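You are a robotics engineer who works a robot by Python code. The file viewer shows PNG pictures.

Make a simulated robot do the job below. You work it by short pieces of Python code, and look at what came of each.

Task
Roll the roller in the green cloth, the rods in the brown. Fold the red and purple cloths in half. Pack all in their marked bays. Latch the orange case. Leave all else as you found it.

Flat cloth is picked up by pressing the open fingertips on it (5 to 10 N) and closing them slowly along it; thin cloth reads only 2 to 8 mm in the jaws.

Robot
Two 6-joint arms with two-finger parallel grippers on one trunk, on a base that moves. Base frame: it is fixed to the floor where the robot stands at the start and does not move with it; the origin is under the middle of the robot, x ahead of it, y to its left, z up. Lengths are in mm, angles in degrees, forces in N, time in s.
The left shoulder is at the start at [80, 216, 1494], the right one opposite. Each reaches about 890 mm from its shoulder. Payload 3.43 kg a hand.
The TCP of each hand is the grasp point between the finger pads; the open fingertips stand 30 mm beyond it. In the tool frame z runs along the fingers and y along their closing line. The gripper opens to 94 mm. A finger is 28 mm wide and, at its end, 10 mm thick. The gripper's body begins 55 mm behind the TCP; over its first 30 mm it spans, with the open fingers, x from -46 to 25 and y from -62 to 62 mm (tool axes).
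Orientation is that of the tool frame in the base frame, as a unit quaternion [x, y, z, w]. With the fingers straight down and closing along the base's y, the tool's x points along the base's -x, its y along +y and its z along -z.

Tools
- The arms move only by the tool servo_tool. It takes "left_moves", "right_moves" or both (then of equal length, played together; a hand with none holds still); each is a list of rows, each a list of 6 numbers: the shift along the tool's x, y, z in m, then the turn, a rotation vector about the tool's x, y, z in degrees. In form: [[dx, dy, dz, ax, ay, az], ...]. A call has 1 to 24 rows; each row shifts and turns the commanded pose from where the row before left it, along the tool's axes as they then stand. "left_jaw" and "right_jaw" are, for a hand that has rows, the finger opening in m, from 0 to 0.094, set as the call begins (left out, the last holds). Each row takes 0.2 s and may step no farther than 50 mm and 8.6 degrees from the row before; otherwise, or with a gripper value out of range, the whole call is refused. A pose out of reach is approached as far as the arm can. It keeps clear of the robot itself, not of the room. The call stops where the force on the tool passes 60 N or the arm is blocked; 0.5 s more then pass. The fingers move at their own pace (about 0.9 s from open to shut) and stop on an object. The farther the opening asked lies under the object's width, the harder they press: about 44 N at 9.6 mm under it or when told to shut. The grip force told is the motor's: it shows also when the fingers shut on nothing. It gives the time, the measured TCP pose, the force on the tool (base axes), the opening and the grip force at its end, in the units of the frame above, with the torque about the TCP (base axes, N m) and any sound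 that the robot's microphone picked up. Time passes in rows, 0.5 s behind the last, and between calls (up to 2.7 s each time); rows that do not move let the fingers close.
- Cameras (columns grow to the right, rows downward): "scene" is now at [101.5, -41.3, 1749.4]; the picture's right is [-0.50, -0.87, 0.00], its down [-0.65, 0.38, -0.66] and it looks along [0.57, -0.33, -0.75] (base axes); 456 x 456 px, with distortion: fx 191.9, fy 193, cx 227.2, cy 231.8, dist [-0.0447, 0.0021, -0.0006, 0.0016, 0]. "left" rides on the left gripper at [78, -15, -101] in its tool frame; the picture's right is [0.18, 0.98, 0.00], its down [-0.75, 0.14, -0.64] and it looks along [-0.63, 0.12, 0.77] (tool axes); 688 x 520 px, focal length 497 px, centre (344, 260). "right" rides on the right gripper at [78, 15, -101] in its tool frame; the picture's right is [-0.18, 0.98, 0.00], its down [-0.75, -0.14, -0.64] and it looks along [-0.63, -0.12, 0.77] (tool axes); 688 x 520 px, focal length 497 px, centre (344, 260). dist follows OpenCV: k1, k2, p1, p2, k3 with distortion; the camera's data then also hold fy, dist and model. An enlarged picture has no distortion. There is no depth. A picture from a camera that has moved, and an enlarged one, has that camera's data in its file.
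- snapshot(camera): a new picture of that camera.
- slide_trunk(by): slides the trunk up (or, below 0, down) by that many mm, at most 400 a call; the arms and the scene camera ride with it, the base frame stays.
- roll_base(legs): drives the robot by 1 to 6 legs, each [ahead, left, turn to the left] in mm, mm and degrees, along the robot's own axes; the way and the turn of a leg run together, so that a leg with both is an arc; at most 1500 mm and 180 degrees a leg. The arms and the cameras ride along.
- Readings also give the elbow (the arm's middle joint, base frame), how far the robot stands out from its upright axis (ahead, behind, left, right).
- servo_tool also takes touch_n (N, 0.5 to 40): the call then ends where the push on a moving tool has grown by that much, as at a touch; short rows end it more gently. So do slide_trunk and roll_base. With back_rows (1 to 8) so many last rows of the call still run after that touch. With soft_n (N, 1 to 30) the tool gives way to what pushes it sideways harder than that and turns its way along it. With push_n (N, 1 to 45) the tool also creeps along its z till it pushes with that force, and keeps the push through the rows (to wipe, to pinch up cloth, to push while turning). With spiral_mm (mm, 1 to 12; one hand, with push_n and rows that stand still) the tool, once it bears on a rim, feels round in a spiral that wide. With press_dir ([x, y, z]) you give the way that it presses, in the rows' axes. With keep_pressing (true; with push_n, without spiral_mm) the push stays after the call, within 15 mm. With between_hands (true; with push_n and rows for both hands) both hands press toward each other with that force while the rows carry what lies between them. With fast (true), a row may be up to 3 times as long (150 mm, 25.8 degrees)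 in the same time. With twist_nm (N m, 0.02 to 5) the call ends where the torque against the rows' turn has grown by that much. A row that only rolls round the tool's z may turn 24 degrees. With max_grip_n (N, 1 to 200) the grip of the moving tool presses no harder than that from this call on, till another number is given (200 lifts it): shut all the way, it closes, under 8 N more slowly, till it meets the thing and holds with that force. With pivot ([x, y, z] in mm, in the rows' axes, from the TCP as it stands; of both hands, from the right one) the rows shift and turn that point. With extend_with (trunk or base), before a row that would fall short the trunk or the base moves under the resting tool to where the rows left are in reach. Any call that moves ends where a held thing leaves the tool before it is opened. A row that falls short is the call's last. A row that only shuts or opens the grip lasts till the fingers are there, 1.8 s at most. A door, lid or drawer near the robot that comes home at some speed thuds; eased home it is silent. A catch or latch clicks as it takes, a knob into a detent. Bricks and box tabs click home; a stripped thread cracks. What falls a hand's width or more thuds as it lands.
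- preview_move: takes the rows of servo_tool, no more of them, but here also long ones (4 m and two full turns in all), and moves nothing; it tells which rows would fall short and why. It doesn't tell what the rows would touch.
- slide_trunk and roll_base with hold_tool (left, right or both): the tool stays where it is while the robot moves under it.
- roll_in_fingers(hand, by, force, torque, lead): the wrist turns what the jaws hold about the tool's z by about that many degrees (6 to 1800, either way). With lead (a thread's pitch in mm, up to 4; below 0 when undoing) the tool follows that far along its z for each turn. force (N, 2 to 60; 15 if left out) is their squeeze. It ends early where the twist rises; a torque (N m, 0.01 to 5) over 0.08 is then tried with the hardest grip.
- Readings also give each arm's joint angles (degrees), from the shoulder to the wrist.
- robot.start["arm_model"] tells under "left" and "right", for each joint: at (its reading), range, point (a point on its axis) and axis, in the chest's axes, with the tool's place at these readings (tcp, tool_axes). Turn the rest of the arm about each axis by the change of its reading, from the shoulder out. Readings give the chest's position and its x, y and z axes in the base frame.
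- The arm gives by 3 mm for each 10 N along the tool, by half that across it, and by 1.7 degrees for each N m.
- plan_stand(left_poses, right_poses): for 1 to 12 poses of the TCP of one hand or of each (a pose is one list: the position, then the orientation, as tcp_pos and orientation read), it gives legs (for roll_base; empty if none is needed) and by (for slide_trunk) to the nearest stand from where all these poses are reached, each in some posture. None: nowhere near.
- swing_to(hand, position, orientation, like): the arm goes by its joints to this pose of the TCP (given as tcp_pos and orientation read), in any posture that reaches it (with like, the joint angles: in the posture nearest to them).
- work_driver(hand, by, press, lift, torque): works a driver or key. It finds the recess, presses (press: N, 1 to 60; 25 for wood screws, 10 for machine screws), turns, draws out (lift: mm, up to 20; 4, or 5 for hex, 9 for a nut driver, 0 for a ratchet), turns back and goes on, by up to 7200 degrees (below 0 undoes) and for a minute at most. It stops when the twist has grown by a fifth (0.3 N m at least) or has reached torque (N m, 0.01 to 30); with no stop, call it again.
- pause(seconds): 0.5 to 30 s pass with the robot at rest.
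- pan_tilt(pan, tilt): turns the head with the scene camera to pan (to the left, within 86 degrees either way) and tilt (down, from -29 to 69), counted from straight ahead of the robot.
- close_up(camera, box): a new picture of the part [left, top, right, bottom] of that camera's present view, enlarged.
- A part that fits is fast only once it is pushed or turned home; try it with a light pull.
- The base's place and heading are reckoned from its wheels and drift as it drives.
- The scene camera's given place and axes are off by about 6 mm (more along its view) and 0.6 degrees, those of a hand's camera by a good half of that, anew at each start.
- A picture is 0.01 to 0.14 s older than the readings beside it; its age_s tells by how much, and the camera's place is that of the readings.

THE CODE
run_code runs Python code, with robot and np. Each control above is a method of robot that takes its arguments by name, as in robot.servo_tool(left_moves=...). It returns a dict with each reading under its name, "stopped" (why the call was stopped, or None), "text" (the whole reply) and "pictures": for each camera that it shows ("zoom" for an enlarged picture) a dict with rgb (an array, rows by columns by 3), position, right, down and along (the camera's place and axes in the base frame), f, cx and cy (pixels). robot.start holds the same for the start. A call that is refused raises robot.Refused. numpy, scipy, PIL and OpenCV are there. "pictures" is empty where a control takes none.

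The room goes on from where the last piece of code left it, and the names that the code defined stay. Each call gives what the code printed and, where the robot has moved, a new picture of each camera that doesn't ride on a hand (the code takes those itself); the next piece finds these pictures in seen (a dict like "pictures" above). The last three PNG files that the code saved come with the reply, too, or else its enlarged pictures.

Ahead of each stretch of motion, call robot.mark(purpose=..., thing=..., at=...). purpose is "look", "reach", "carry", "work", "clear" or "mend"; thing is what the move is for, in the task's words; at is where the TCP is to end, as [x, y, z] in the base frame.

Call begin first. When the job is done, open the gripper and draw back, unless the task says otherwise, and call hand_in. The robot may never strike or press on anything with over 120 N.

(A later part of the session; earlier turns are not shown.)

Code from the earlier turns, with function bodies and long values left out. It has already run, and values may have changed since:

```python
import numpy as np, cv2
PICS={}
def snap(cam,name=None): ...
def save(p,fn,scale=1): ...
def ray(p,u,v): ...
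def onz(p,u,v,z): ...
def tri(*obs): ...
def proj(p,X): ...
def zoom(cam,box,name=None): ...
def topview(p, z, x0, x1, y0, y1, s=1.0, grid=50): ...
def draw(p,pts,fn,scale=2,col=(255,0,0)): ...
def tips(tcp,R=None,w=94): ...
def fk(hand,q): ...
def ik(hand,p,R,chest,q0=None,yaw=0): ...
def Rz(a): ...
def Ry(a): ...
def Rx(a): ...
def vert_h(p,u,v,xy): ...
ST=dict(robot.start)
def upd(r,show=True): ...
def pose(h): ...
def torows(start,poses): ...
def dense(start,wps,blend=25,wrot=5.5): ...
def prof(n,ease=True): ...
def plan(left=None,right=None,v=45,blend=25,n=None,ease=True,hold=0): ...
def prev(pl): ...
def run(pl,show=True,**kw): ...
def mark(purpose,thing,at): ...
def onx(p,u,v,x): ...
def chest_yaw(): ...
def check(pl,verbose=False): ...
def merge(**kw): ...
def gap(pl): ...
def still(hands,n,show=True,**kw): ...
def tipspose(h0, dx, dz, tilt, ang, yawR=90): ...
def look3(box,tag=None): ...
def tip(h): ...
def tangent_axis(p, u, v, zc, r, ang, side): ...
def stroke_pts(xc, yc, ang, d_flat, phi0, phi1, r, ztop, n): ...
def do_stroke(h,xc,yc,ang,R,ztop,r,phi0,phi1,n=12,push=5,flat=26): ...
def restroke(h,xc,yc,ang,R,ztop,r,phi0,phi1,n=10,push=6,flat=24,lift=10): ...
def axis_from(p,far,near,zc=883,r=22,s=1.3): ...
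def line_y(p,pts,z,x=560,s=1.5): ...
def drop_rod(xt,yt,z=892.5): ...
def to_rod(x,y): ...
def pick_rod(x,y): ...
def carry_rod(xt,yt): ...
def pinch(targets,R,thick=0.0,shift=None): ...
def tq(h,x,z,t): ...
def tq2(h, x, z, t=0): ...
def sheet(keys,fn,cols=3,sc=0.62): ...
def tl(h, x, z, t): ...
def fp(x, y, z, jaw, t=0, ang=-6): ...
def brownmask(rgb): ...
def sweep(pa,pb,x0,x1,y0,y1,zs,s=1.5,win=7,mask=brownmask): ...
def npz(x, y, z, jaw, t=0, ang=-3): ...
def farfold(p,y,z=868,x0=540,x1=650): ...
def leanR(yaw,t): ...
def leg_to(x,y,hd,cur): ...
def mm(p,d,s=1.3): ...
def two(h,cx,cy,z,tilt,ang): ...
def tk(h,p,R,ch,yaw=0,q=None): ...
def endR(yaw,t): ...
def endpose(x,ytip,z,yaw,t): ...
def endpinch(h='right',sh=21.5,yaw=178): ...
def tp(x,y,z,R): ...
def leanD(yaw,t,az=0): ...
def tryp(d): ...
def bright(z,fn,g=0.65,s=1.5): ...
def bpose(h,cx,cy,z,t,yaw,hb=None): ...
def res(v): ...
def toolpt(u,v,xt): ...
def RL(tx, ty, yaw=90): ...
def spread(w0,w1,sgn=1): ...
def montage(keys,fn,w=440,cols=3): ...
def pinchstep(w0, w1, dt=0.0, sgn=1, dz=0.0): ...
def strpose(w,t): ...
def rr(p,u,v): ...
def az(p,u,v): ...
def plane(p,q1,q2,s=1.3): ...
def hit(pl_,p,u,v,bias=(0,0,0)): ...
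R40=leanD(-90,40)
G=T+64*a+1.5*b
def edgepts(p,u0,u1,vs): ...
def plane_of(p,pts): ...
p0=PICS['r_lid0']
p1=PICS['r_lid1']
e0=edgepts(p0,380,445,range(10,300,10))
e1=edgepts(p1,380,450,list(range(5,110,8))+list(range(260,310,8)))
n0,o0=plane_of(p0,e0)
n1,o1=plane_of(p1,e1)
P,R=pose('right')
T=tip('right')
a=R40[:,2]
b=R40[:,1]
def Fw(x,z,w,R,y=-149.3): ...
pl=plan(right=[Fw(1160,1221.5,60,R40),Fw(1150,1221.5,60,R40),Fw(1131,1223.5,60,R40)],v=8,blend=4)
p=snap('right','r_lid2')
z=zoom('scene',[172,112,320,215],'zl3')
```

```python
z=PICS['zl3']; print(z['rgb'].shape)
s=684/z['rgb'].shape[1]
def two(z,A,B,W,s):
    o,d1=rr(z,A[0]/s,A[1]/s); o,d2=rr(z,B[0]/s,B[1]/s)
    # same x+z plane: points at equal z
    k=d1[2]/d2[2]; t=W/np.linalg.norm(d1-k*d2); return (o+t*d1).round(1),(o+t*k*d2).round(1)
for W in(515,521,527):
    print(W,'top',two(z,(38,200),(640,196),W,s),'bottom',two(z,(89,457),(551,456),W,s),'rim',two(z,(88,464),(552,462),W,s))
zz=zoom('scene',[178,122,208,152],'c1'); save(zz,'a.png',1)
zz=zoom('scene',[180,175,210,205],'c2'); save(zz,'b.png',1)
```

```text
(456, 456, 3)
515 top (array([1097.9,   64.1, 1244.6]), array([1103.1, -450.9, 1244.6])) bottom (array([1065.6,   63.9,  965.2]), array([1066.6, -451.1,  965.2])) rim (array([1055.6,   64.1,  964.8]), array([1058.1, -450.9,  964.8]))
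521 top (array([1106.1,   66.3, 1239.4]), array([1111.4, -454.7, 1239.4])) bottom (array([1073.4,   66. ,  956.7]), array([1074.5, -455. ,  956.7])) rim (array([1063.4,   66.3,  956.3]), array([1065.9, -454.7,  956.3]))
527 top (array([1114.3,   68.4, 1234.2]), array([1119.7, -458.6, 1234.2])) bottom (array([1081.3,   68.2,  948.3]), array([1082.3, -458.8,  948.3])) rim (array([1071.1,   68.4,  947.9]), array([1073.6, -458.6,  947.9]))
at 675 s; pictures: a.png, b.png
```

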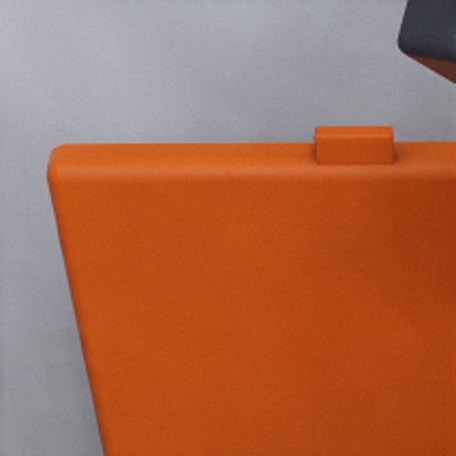

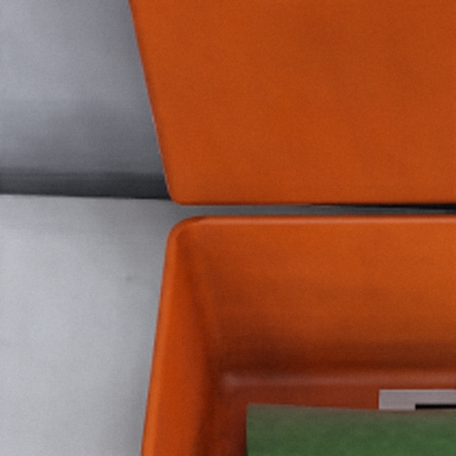

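```python
H=np.array([1075.,955.]); LL=287.
def Npos(th,s,t):
    u=np.array([-np.sin(np.radians(th)),np.cos(np.radians(th))]); a=np.array([np.sin(np.radians(t)),-np.cos(np.radians(t))])
    C=H+LL*u
    return C-s*u if th<t else C+s*a
def Nw(N,w,t,y=-149.3):
    R=leanD(-90,t); c=np.array([N[0],y,N[1]])+w/2*R[:,1]; return tp(*c,R)
wps=[]
for th,s,t in [(3,37,40),(10,33,40.3),(18,29,40.8),(26,25,41.4),(34,22,42),(42,20,42.6),(50,19,43.2),(58,18,43.8),(66,17,44.4),(73,16,44.8),(80,15,45)]:
    N=Npos(th,s,t); w=Nw(N,46,t); wps.append(w); print(th,N.round(1),(w[0]+30*w[1][:,2]).round(1))
pl=plan(right=wps,v=26,blend=12)
check(pl); prev(pl)
print([np.round(np.linalg.norm(r[:3])*1000,1) for r in torows(pose('right'),pl['right'])])
```

```text
3 [1061.9 1204.7] [1079.5 -149.3 1219.4]
10 [1030.9 1205.1] [1048.4 -149.3 1220. ]
18 [ 995.3 1200.4] [1012.7 -149.3 1215.4]
26 [ 960.1 1190.5] [ 977.4 -149.3 1205.7]
34 [ 926.8 1174.7] [ 943.9 -149.3 1190.1]
42 [ 896.3 1153.4] [ 913.3 -149.3 1169. ]
50 [ 868.2 1125.6] [ 884.9 -149.3 1141.4]
58 [ 844.1 1094.1] [ 860.7 -149.3 1110. ]
66 [ 824.7 1059.6] [ 841.1 -149.3 1075.7]
73 [ 811.8 1027.6] [ 828.1 -149.3 1043.8]
80 [803.  994.2] [ 819.2 -149.3 1010.5]
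right rows 17 ik worst 0.0 elbow min z 1087 end q [-34.  -1.   0. 114. -24. -75. 122.]
every row is in reach
[np.float64(14.0), np.float64(24.9), np.float64(25.4), np.float64(25.4), np.float64(25.4), np.float64(25.3), np.float64(25.4), np.float64(25.3), np.float64(25.3), np.float64(25.4), np.float64(25.4), np.float64(25.4), np.float64(25.4), np.float64(25.4), np.float64(25.4), np.float64(19.1), np.float64(10.2)]
at 675 s; pictures: scene
```

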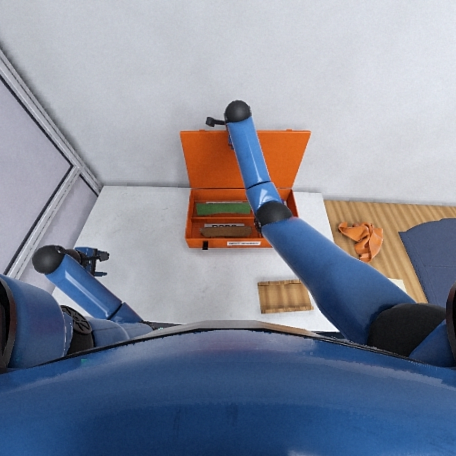

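```python
wps=[]
for th,s,t in [(3,45,40),(10,39,40.3),(18,33,40.8),(26,27,41.4),(34,23,42),(42,21,42.6),(50,20,43.2),(58,19,43.8),(66,18,44.4),(73,17,44.8),(80,16,45)]:
    wps.append(Nw(Npos(th,s,t),46,t))
pl=plan(right=wps,v=20,blend=12)
print(len(pl['right']))
r=run(pl,right_jaw=0.046)
print(tip('right'))
p=snap('right','r_lid3'); save(p,'a.png',1.5)
z=zoom('scene',[172,170,320,270],'zl4'); save(z,'b.png',1.5)
```

```text
22
t 679.8 stopped None
  left [639.7, 346.6, 1039.6] F [0.3, 0.8, -2.3] w 60.0 g 0.1 q [51.0, 0.5, 0.0, 123.6, 14.8, -111.9, 46.2]
  right [797.2, -147.7, 1030.1] F [-1.7, 0.8, 2.5] w 46.2 g 0.9 q [-34.1, -1.0, 0.0, 113.7, -24.3, -74.7, 122.7]
  > right joints allow a turn about the tool's z of: [50.0, -290.0]
  base [290.1, -121.7, -0.0] chest [292.6, -120.3, 1449.7]
[ 818.4 -147.7 1008.8]
at 680 s; pictures: scene, a.png, b.png
```

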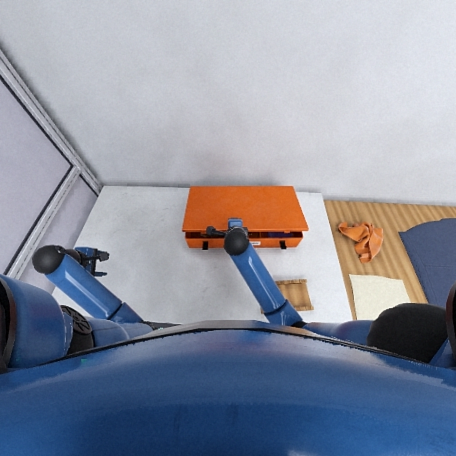

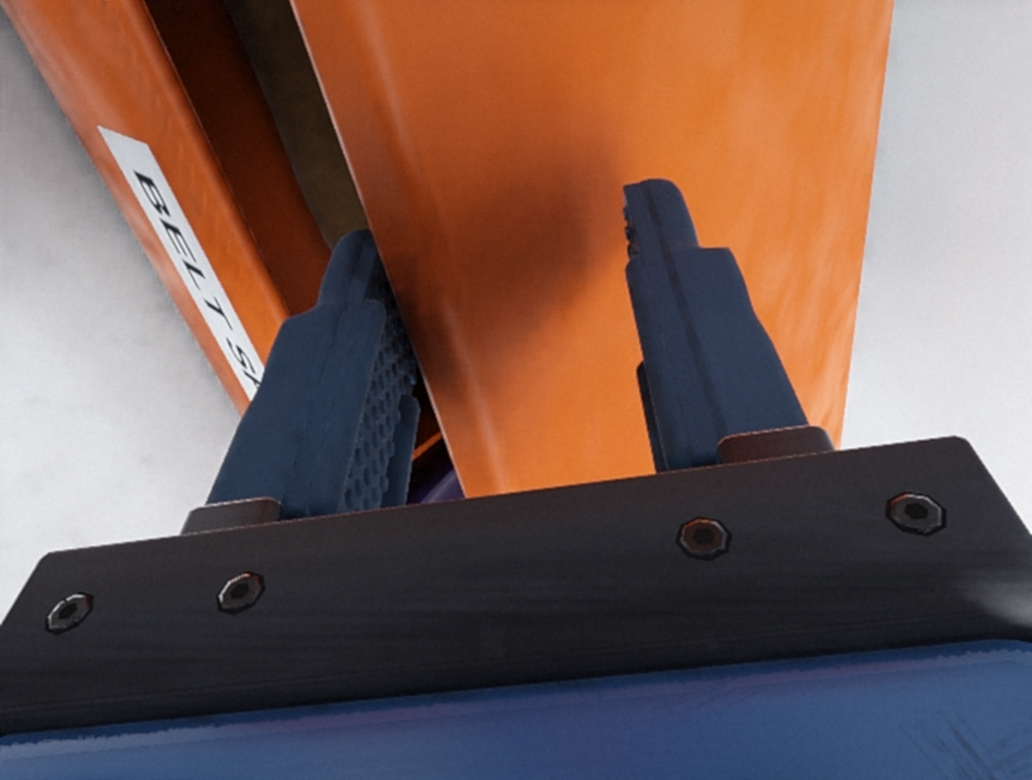

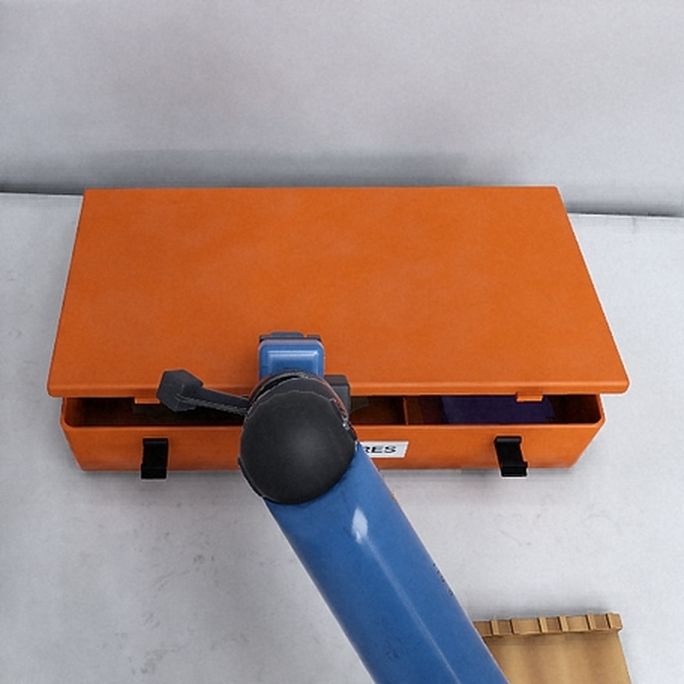

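```python
p=PICS['r_lid3']; P,R=pose('right'); a=R[:,2]; b=R[:,1]; T=tip('right')
N=T-23.1*b; print('N',N)
n,o=plane_of(p,np.array([(293,0),(348,160),(465,497)])/1.5)
def xz_on(n,o,y,other):  # other: (normal, point)
    m,q=other
    A=np.array([[n[0],n[2]],[m[0],m[2]]]); B=np.array([n@o-n[1]*y,m@q-m[1]*y]); return np.linalg.solve(A,B)
for bo in(0,1,2):
    X=xz_on(n,o,T[1],(b,N+bo*b)); print('lid edge',bo,X,'overlap',(N-np.array([X[0],T[1],X[1]]))@a)
# rim inner top edge silhouette
n2,o2=plane_of(p,np.array([(152,0),(205,130),(289,313)])/1.5)
for zz in(952,954,956): print('rim inner',zz,xz_on(n2,o2,T[1],(np.array([0,0,1.]),np.array([0,0,zz]))))
# bottom edge of front wall
n3,o3=plane_of(p,np.array([(0,8),(120,210),(241,413)])/1.5)
for zz in(860,865): print('wall bottom',zz,xz_on(n3,o3,T[1],(np.array([0,0,1.]),np.array([0,0,zz]))))
z=zoom('right',[0,0,320,300],'zr'); bright(z,'a.png',0.7,1.5)
z=zoom('right',[200,120,330,300],'zr2'); bright(z,'b.png',0.5,1.5)
```

```text
N [ 802.  -147.7  992.5]
lid edge 0 [796.9 997.6] overlap 7.205241688102029
lid edge 1 [ 795.3 1000.7] overlap 10.454402499175096
lid edge 2 [ 793.8 1003.7] overlap 13.703563310246636
rim inner 952 [791.7 952. ]
rim inner 954 [791. 954.]
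rim inner 956 [790.3 956. ]
wall bottom 860 [787.8 860. ]
wall bottom 865 [786.8 865. ]
at 680 s; pictures: a.png, b.png
```

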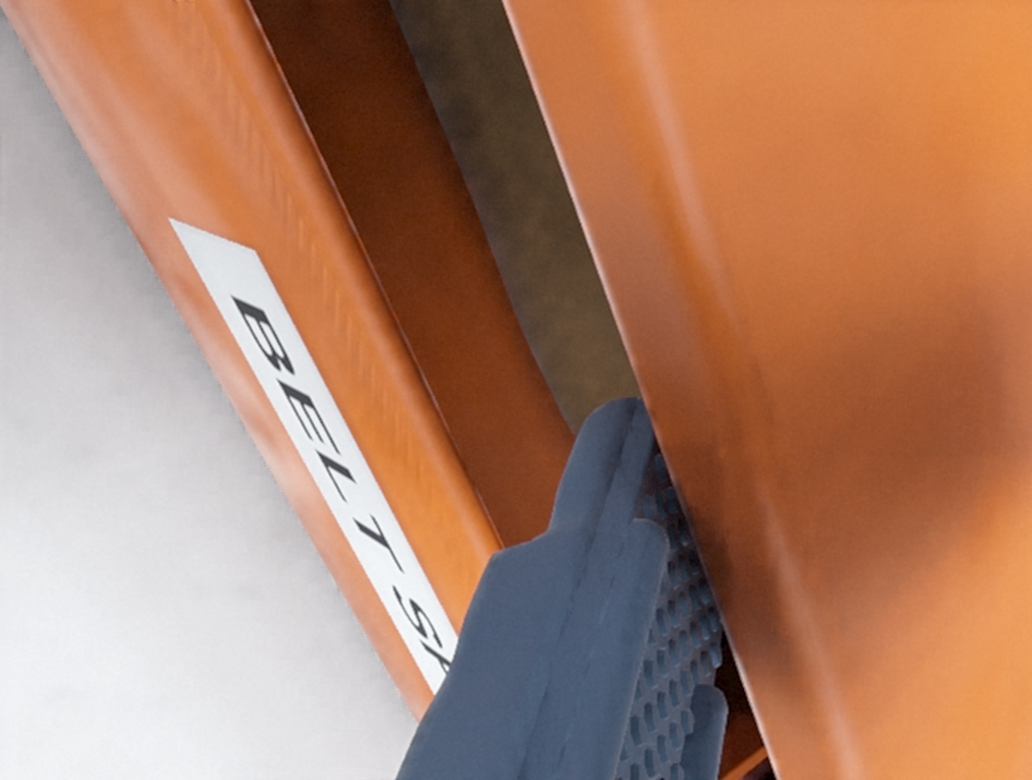

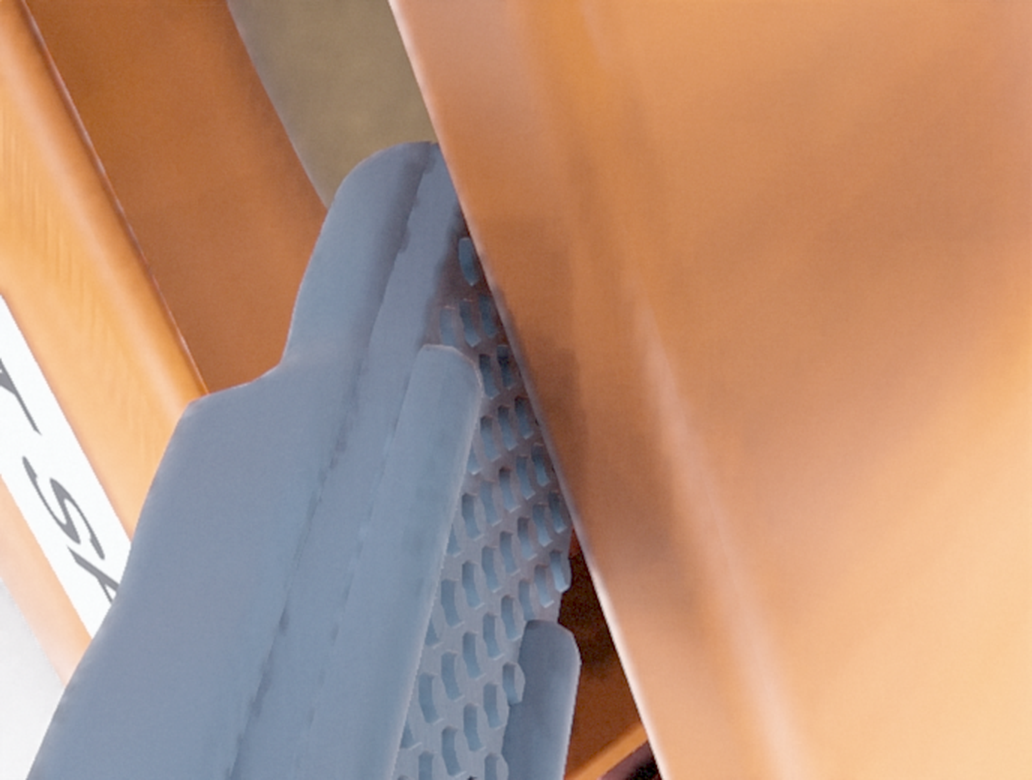

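```python
Ns=[(801,988),(799.3,980),(797.5,972),(795.8,966),(794,962),(792.4,960),(791,958.5),(789.7,957.2),(788.5,956),(787.3,954.8),(786.1,953.6),(784.9,952.4),(783.6,951.2),(782,950.5)]
ps=[Nw(np.array(n_),46,45,-147.7) for n_ in Ns]
pl={'right':ps}; check(pl)
mark('work','lid of the orange case',ps[-1][0].round().tolist())
r=run(pl)
print(r['text'])
print(tip('right')-23*pose('right')[1][:,1])
p=snap('right','r_lid4'); save(p,'a.png',1.5)
z=zoom('scene',[172,170,320,270],'zl5'); save(z,'b.png',1.5)
```

```text
right rows 14 ik worst 0.0 elbow min z 1086 end q [-36.  -5.   0. 110. -26. -68. 127.]
t 683.0 stopped None
  left [640.8, 346.0, 1039.3] F [0.4, 0.6, -2.4] w 60.0 g 0.1 q [51.0, 0.4, 0.0, 123.6, 14.8, -111.8, 46.1]
  right [786.7, -147.8, 998.7] F [17.1, -2.8, 23.4] w 43.0 g 0.0 q [-35.7, -4.7, 0.0, 110.7, -27.6, -67.0, 127.4]
  > right joints allow a turn about the tool's z of: [40.0, -300.0]
  base [290.3, -121.8, -0.1] chest [294.1, -121.2, 1449.8]
time_s: 683.0
left_tcp_pos: [640.8, 346.0, 1039.3]
left_orientation: [0.699, -0.699, 0.109, -0.109]
left_force: [0.4, 0.6, -2.4]
left_torque: [-0.03, -0.13, -0.13]
left_grip_width: 60.0
left_grip_force: 0.1
left_joint angles: [51.0, 0.4, 0.0, 123.6, 14.8, -111.8, 46.1]
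left_elbow: [398.0, 126.0, 1088.0]
right_tcp_pos: [786.7, -147.8, 998.7]
right_orientation: [0.647, 0.648, 0.285, 0.283]
right_force: [17.1, -2.8, 23.4]
right_torque: [-0.1, -0.85, -0.11]
right_grip_width: 43.0
right_grip_force: 0.0
right_joint angles: [-35.7, -4.7, 0.0, 110.7, -27.6, -67.0, 127.4]
right_elbow: [378.0, -332.0, 1086.0]
right joints allow a turn about the tool's z of: [40.0, -300.0]
trunk travel left (down, up): [-781.0, 59.0]
robot x, y, heading: [290.3, -121.8, -0.1]
stands out: [540.0, 380.0, 520.0, 360.0]
chest position: [294.1, -121.2, 1449.8]
chest axes: [[1.0, -0.0009, -0.0013], [0.0009, 1.0, 0.0006], [0.0013, -0.0006, 1.0]]
head pan, tilt: [0.0, 60.0]
[ 793.2 -147.7  961.5]
at 683 s; pictures: scene, a.png, b.png
```

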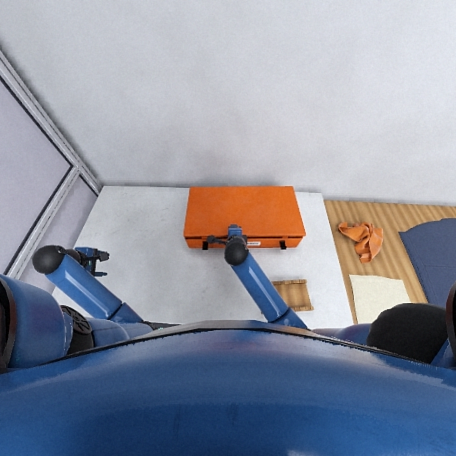

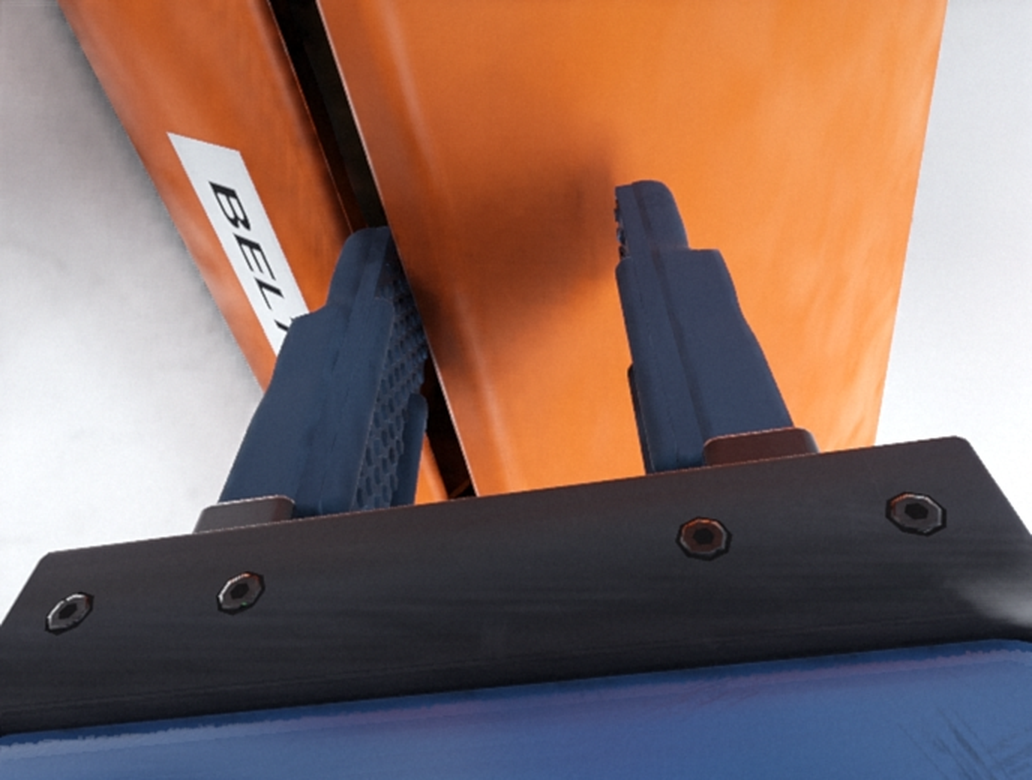

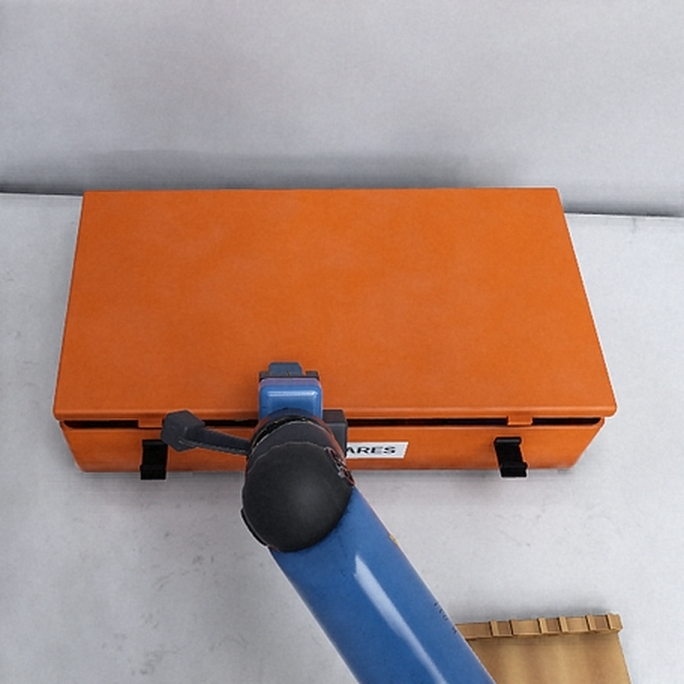

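```python
p=PICS['r_lid4']; P,R=pose('right'); a=R[:,2]; b=R[:,1]; T=tip('right'); print(a,b)
N=T-21.5*b; print('N',N,'outer',N-10*b)
n,o=plane_of(p,np.array([(317,0),(388,225),(478,495)])/1.5)
for bo in(0,1,2):
    X=xz_on(n,o,T[1],(b,N+bo*b)); print('lid edge',bo,X,'overlap',(N-np.array([X[0],T[1],X[1]]))@a)
n4,o4=plane_of(p,np.array([(268,0),(352,232),(447,498)])/1.5)
for zz in(952,954,956): print('rim inner',zz,xz_on(n4,o4,T[1],(np.array([0,0,1.]),np.array([0,0,zz]))))
print('tri rim',xz_on(n4,o4,T[1],(n2,o2)))
n5,o5=plane_of(p,np.array([(58,0),(160,198),(262,391)])/1.5)
print('wall bottom',xz_on(n5,o5,T[1],(np.array([0,0,1.]),np.array([0,0,862]))))
p3=PICS['r_lid3']
print('label',tri((p3,98/1.5,126/1.5),(p,167/1.5,133/1.5)),tri((p3,148/1.5,145/1.5),(p,239/1.5,151/1.5)))
z=zoom('right',[170,100,330,280],'zr2'); bright(z,'b.png',0.5,1.5)
```

```text
[ 0.7  0.  -0.7] [0.7 0.  0.7]
N [ 794.2 -147.7  962.6] outer [ 787.4 -147.7  955.2]
lid edge 0 [793.  963.7] overlap 1.694349871516134
lid edge 1 [791.  966.9] overlap 5.289012186702547
lid edge 2 [789.  970.1] overlap 8.883674501889036
rim inner 952 [791.1 952. ]
rim inner 954 [790. 954.]
rim inner 956 [788.9 956. ]
tri rim [792.8 949. ]
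wall bottom [787.6 862. ]
label (array([ 787.7, -122.1,  889.7]), [0.0, 0.0]) (array([ 787.3, -121.5,  925.3]), [0.1, 0.1])
at 683 s; pictures: b.png
```

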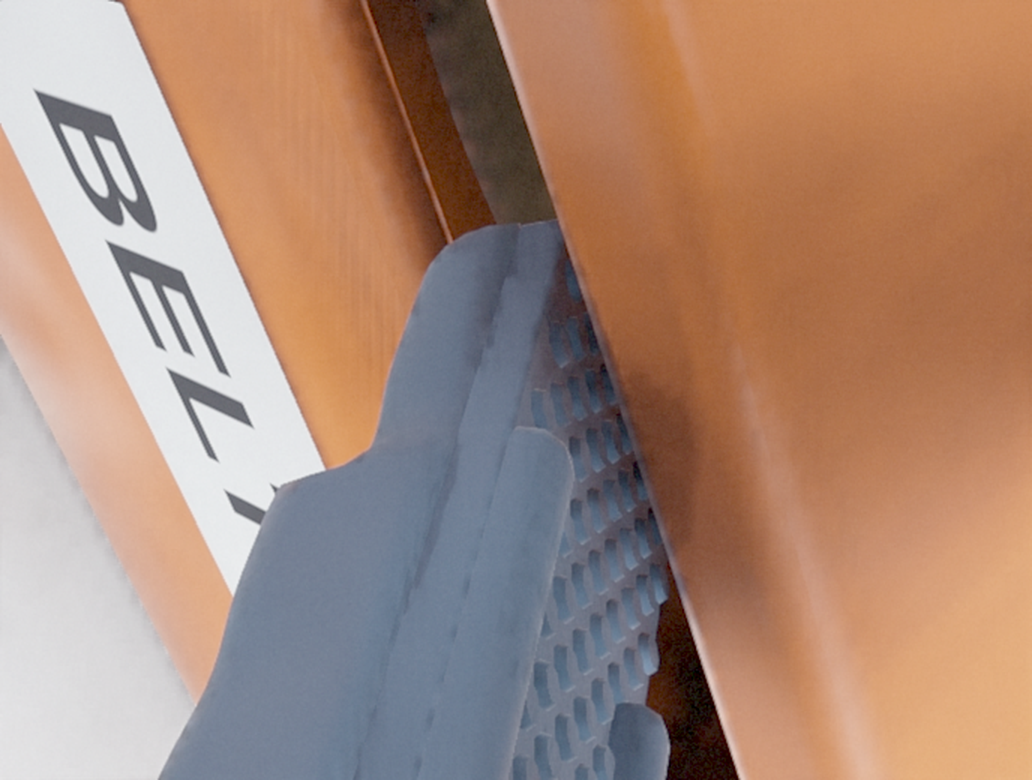

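```python
mark('work','lid of the orange case',[776,-148,992])
r=upd(robot.servo_tool(right_moves=[[0,0.004,0,0,0,0],[0,0.004,0,0,0,0]]))
P,R=pose('right'); print(R[:,2],tip('right')-ST['right_grip_width']/2*R[:,1])
```

```text
t 683.6 stopped None
  left [639.7, 346.7, 1039.4] F [0.5, 0.5, -2.3] w 60.0 g 0.1 q [51.0, 0.5, 0.0, 123.6, 14.8, -111.9, 46.2]
  right [787.4, -147.7, 999.4] F [7.9, -2.7, 11.8] w 44.4 g 0.1 q [-35.2, -4.1, 0.0, 110.7, -26.6, -68.1, 126.4]
  > right joints allow a turn about the tool's z of: [40.0, -290.0]
  base [289.9, -121.7, -0.0] chest [292.8, -120.3, 1449.5]
[ 0.7  0.  -0.7] [ 793.9 -147.6  962.6]
at 684 s; pictures: scene
```

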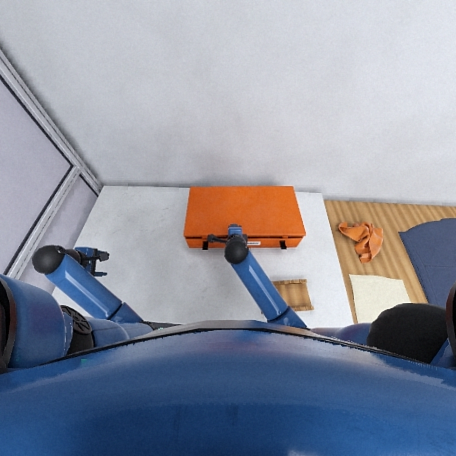

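```python
R45=leanD(-90,45)
path=np.array([(788.3,957.0),(791,960.7),(792.3,963.6),(791.4,962.6),(790.4,961),(789.5,959.4),(788.6,958),(787.6,956.7),(786.4,955.6),(785,954.6),(783,953.8),(780,954)])
rows=[[float(x) for x in np.r_[R45.T@np.array([d[0],0,d[1]])/1000,0,0,0]] for d in np.diff(path,axis=0)]
r=upd(robot.servo_tool(right_moves=rows))
P,R=pose('right'); print(R[:,2],tip('right')-ST['right_grip_width']/2*R[:,1])
p=snap('right','r_lid5'); save(p,'a.png',1.5)
z=zoom('scene',[172,170,320,270],'zl6'); save(z,'b.png',1.5)
```

```text
t 686.9 stopped None
  left [639.2, 346.7, 1039.9] F [0.7, 0.3, -1.7] w 60.0 g 0.0 q [51.0, 0.5, 0.0, 123.6, 14.8, -111.9, 46.2]
  right [775.5, -147.7, 991.2] F [-1.1, -0.8, 1.2] w 46.0 g 0.1 q [-36.0, -5.1, 0.0, 111.0, -26.1, -69.1, 127.0]
  > right joints allow a turn about the tool's z of: [40.0, -300.0]
  > heard: thud
  base [290.1, -121.8, -0.0] chest [291.9, -120.3, 1449.7]
[ 0.7  0.  -0.7] [ 780.4 -147.6  953.7]
at 687 s; pictures: scene, a.png, b.png
```

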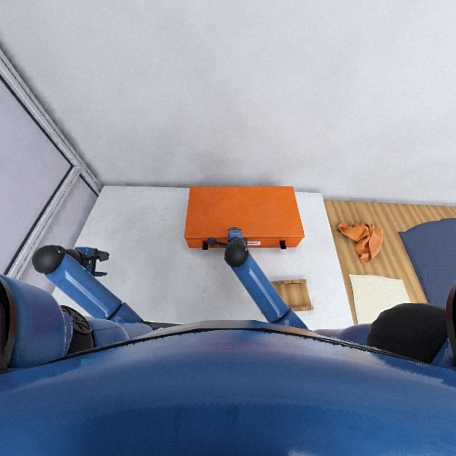

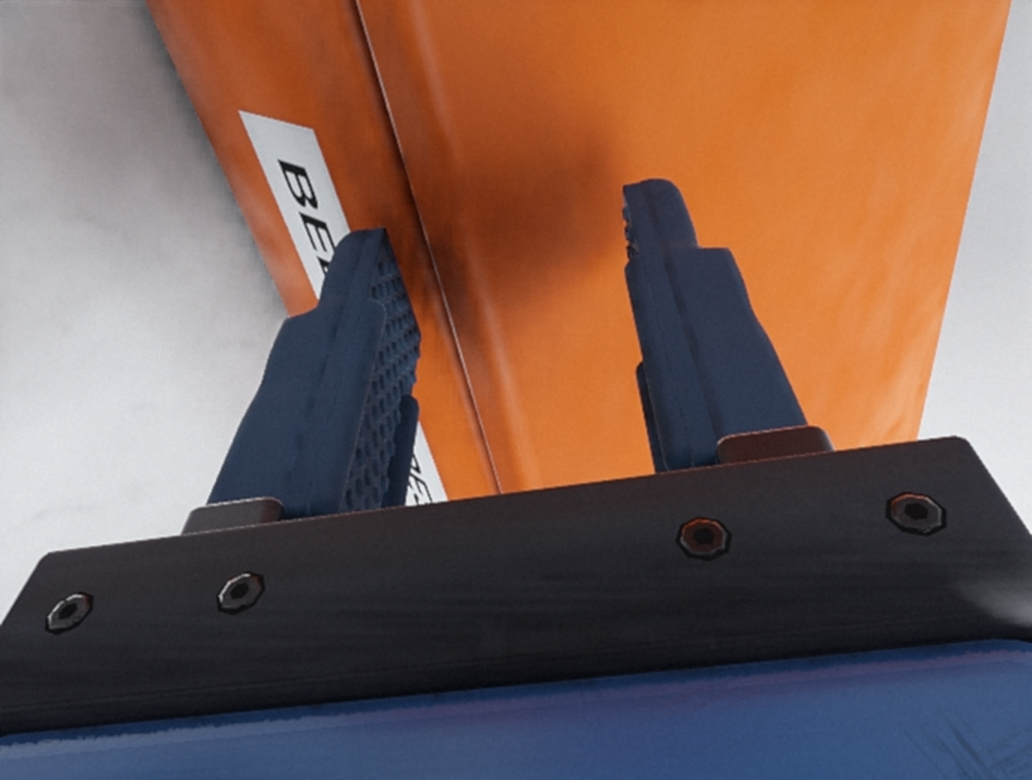

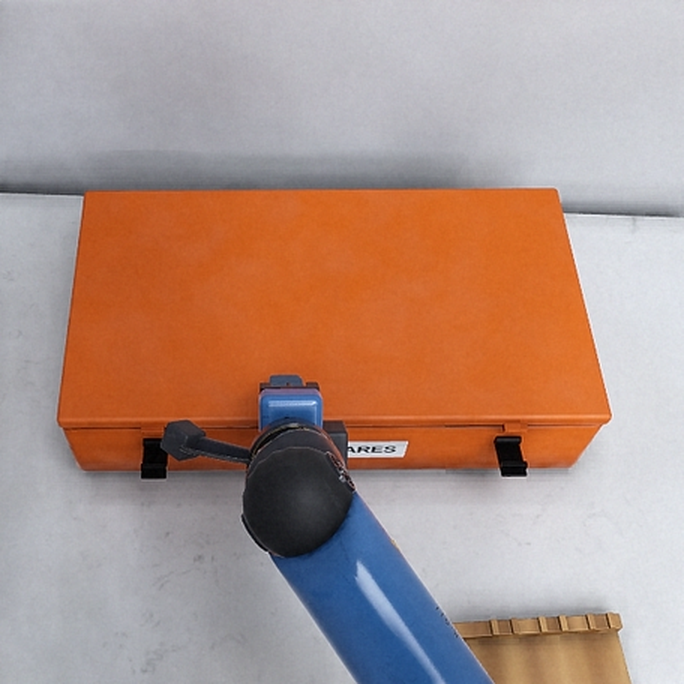

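```python
z1=zoom('scene',[268,226,298,256],'latR'); bright(z1,'a.png',0.55,1.6)
z2=zoom('scene',[191,226,221,256],'latL'); bright(z2,'b.png',0.55,1.6)
print(list(PICS.keys())[-30:])
```

```text
['zs', 'zs2', 'zs1', 'zp', 'red_done', 'zrolls', 'zlid', 'ztab', 'zpost', 'zwood', 'rfin', 'ze', 'ztab2', 'r_lid0', 's_lid0', 'r_lid1', 'zl', 'zl2', 'r_lid2', 'zl3', 'c1', 'c2', 'r_lid3', 'zl4', 'r_lid4', 'zl5', 'r_lid5', 'zl6', 'latR', 'latL']
at 687 s; pictures: a.png, b.png
```

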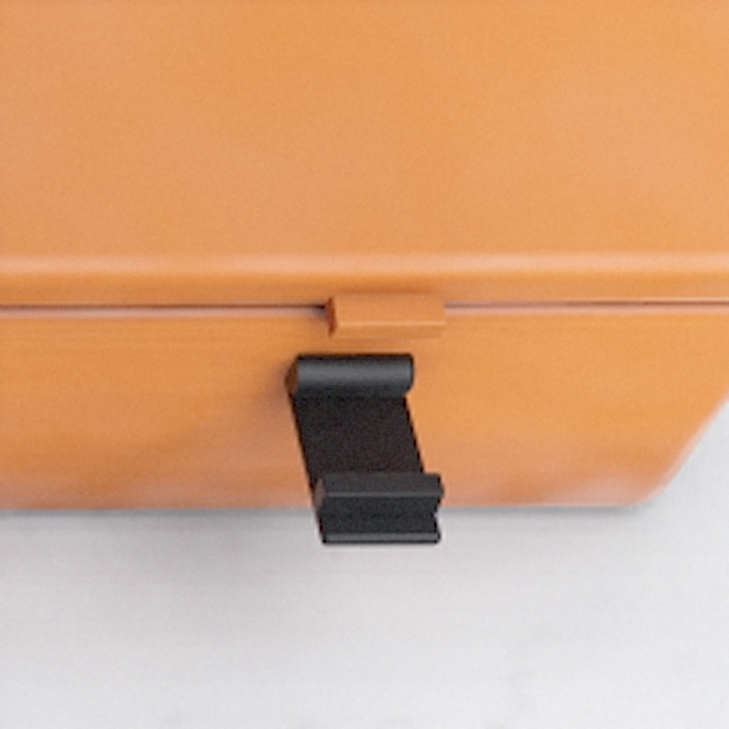

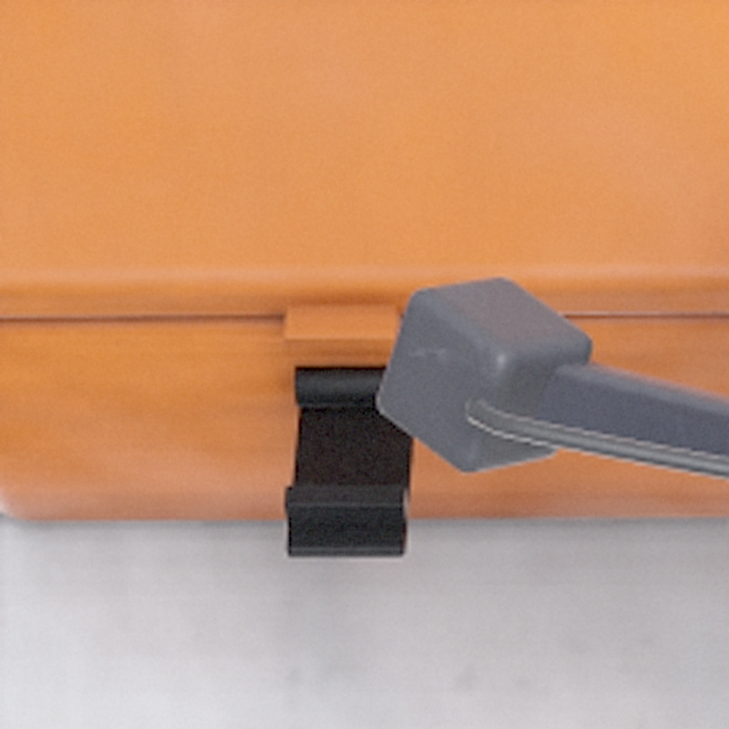

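```python
s=729/456
def onx(p,u,v,x,s): o,d=rr(p,u/s,v/s); return o+d*(x-o[0])/d[0]
def ony(p,u,v,y,s): o,d=rr(p,u/s,v/s); return o+d*(y-o[1])/d[1]
def onz(p,u,v,z,s): o,d=rr(p,u/s,v/s); return o+d*(z-o[2])/d[2]
seam=onz(z1,388,304,955.5,s); print('seam',seam, 'wall bottom',onz(z1,200,508,862,s))
for nm,(u,v) in dict(tab_back_l=(337,295),tab_back_r=(443,295)).items(): print(nm,onx(z1,u,v,seam[0],s))
yc=onx(z1,390,295,seam[0],s)[1]
for nm,(u,v) in dict(tab_front_top=(392,325),tab_front_bot=(388,337),barrel=(354,373),barrel_top=(357,355),flap0=(349,398),rib_top=(384,474),rib_top2=(385,497),rib_base=(377,510),end_top=(382,535),end_bot=(381,544)).items():
    print(nm,ony(z1,u,v,yc,s).round(1))
seam2=onz(z2,340,316,955.5,s); print('seam2',seam2,onx(z2,288,305,seam2[0],s),onx(z2,398,305,seam2[0],s))
for zz in(920,925,930): print(zz,'end L',onz(z2,348,553,zz,s).round(1),'end R',onz(z1,382,541,zz,s).round(1))
```

```text
seam [ 783.8 -368.6  955.5] wall bottom [ 782.8 -351.1  862. ]
tab_back_l [ 783.8 -357.4  959.3]
tab_back_r [ 783.8 -378.6  959.3]
tab_front_top [ 778.  -368.   957.5]
tab_front_bot [ 777.2 -368.   953.9]
barrel [ 781.7 -368.   929.3]
barrel_top [ 783.9 -368.   933.1]
flap0 [ 778.8 -368.   923.5]
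rib_top [ 754.6 -368.   937.6]
rib_top2 [ 750.3 -368.   935.9]
rib_base [ 750.3 -368.   929.7]
end_top [ 744.5 -368.   930.2]
end_bot [ 743.2 -368.   928.7]
seam2 [781.7 -24.  955.5] [781.7 -14.1 960.2] [781.7 -36.1 960.2]
920 end L [745.8 -24.1 920. ] end R [ 747.9 -371.1  920. ]
925 end L [743.5 -24.7 925. ] end R [ 745.6 -369.5  925. ]
930 end L [741.2 -25.4 930. ] end R [ 743.3 -367.9  930. ]
at 687 s; pictures: none, as the robot has not moved
```

```python
z=zoom('scene',[252,268,322,322],'rack'); save(z,'a.png',1.6)
print(pose('left'))
RR=leanD(-90,55); RLt=leanD(90,55); print(RLt)
def Uw(x,z,y,R):
    up=np.array([-R[2,2],0,R[0,2]])  # normal of the fingers' upper side
    c=np.array([x,y,z])-10*up; return tp(*c,R)
right=[tp(779,-151,988,leanD(-90,45.5)),tp(738,-205,975,leanD(-90,48)),tp(724,-305,930,leanD(-90,53)),Uw(737,915,-368,RR)]
left=[tp(700,130,960,leanD(90,40)),Uw(737,915,-24,RLt)]
pl=plan(left=left,right=right,v=40,blend=30)
check(pl); prev(pl)
for w in pl['right'][:4]: print((w[0]+30*w[1][:,2]).round())
```

```text
(array([ 639.2,  346.7, 1039.9]), array([[ 0. , -1. ,  0.3],
       [-1. ,  0. ,  0. ],
       [ 0. , -0.3, -1. ]]))
[[-0.  -0.6  0.8]
 [-1.   0.   0. ]
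 [-0.  -0.8 -0.6]]
left rows 12 ik worst 0.0 elbow min z 1086 end q [-36. -23.   0. 109. -42. -45. 145.]
right rows 12 ik worst 0.0 elbow min z 1086 end q [ 11. -29.   0. 112.  18. -30.  68.]
left hand would fall short: row 4, 5, 6, 7, 8, 9, 10, 11, 12 (row 4: the arm would meet the robot's body; short by 29.0 mm and 3.0 degrees; another posture of the arm reaches the last pose; with extend_with the robot looks for a place from which the rows are in reach)
[ 787. -151.  978.]
[ 771. -163.  984.]
[ 756. -182.  981.]
[ 742. -202.  975.]
at 687 s; pictures: scene, a.png
```

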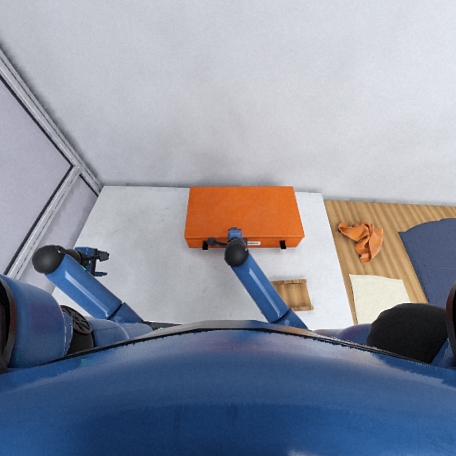

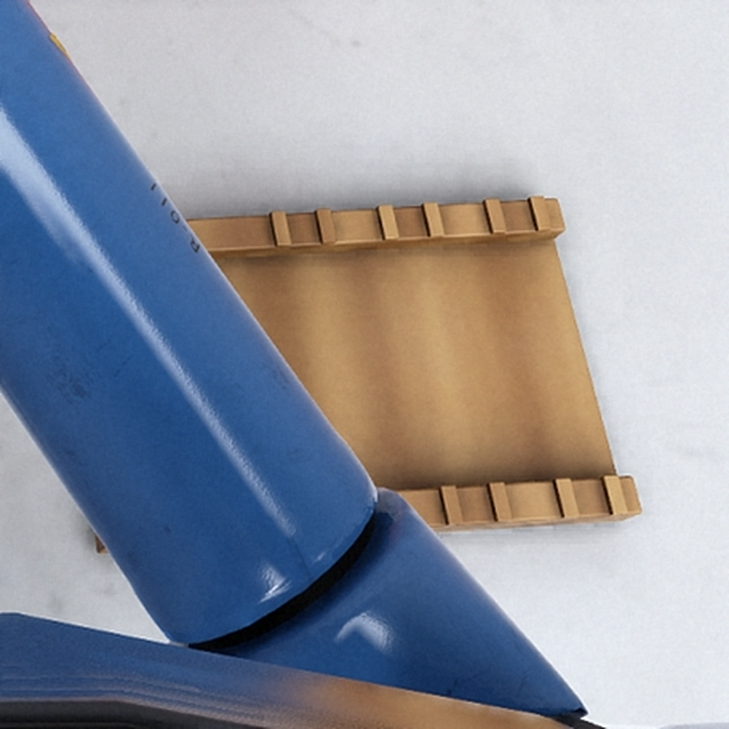

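```python
for left in ([tp(725,230,985,leanD(90,14)),tp(735,90,935,leanD(90,34)),Uw(737,915,-24,RLt)],
             [tp(745,250,990,leanD(90,10)),tp(742,90,935,leanD(90,28)),Uw(737,915,-24,RLt)]):
    pl=plan(left=left,right=right,v=40,blend=40)
    check(pl); prev(pl)
    print(max(np.linalg.norm(r_[3:]) for r_ in torows(pose('left'),pl['left'])))
```

```text
left rows 12 ik worst 0.0 elbow min z 1086 end q [-36. -23.   0. 109. -42. -45. 145.]
right rows 12 ik worst 0.0 elbow min z 1086 end q [ 11. -29.   0. 112.  18. -30.  68.]
every row is in reach
6.754749396788877
left rows 13 ik worst 0.0 elbow min z 1086 end q [-36. -23.   0. 109. -42. -45. 145.]
right rows 13 ik worst 0.0 elbow min z 1086 end q [ 11. -29.   0. 112.  18. -30.  68.]
every row is in reach
7.150434805506569
at 687 s; pictures: scene
```

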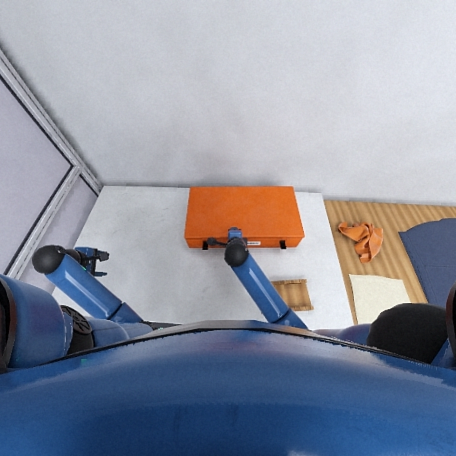

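```python
left=[tp(725,230,985,leanD(90,14)),tp(731,90,935,leanD(90,34)),Uw(736,914,-24,RLt)]
right=[tp(779,-151,988,leanD(-90,45.5)),tp(738,-205,975,leanD(-90,48)),tp(724,-305,930,leanD(-90,53)),Uw(736,914,-368,RR)]
pl=plan(left=left,right=right,v=38,blend=35)
prev(pl)
mark('reach','latches of the orange case',right[-1][0].round().tolist())
r=run(pl,left_jaw=0.0,right_jaw=0.0)
for h in('left','right'): print(h,tip(h))
pR=snap('right','r_lat0'); bright(pR,'a.png',0.7,1.5)
pL=snap('left','l_lat0'); bright(pL,'b.png',0.7,1.5)
```

```text
every row is in reach
t 690.0 stopped None
  left [707.2, -24.8, 922.8] F [-0.7, 2.8, -1.4] w 0.0 g 21.7 q [-35.7, -23.2, 0.0, 108.6, -42.8, -44.8, 145.5]
  right [706.2, -368.5, 924.5] F [-1.3, 0.3, 3.4] w 0.0 g 29.5 q [10.8, -28.8, 0.0, 112.5, 17.4, -30.5, 68.7]
  > left joints allow a turn about the tool's z of: [310.0, -20.0]
  > right joints allow a turn about the tool's z of: [100.0, -240.0]
  base [290.1, -121.8, -0.0] chest [292.3, -120.6, 1449.7]
left [731.8 -24.8 905.6]
right [ 730.7 -368.6  907.2]
at 690 s; pictures: scene, a.png, b.png
```

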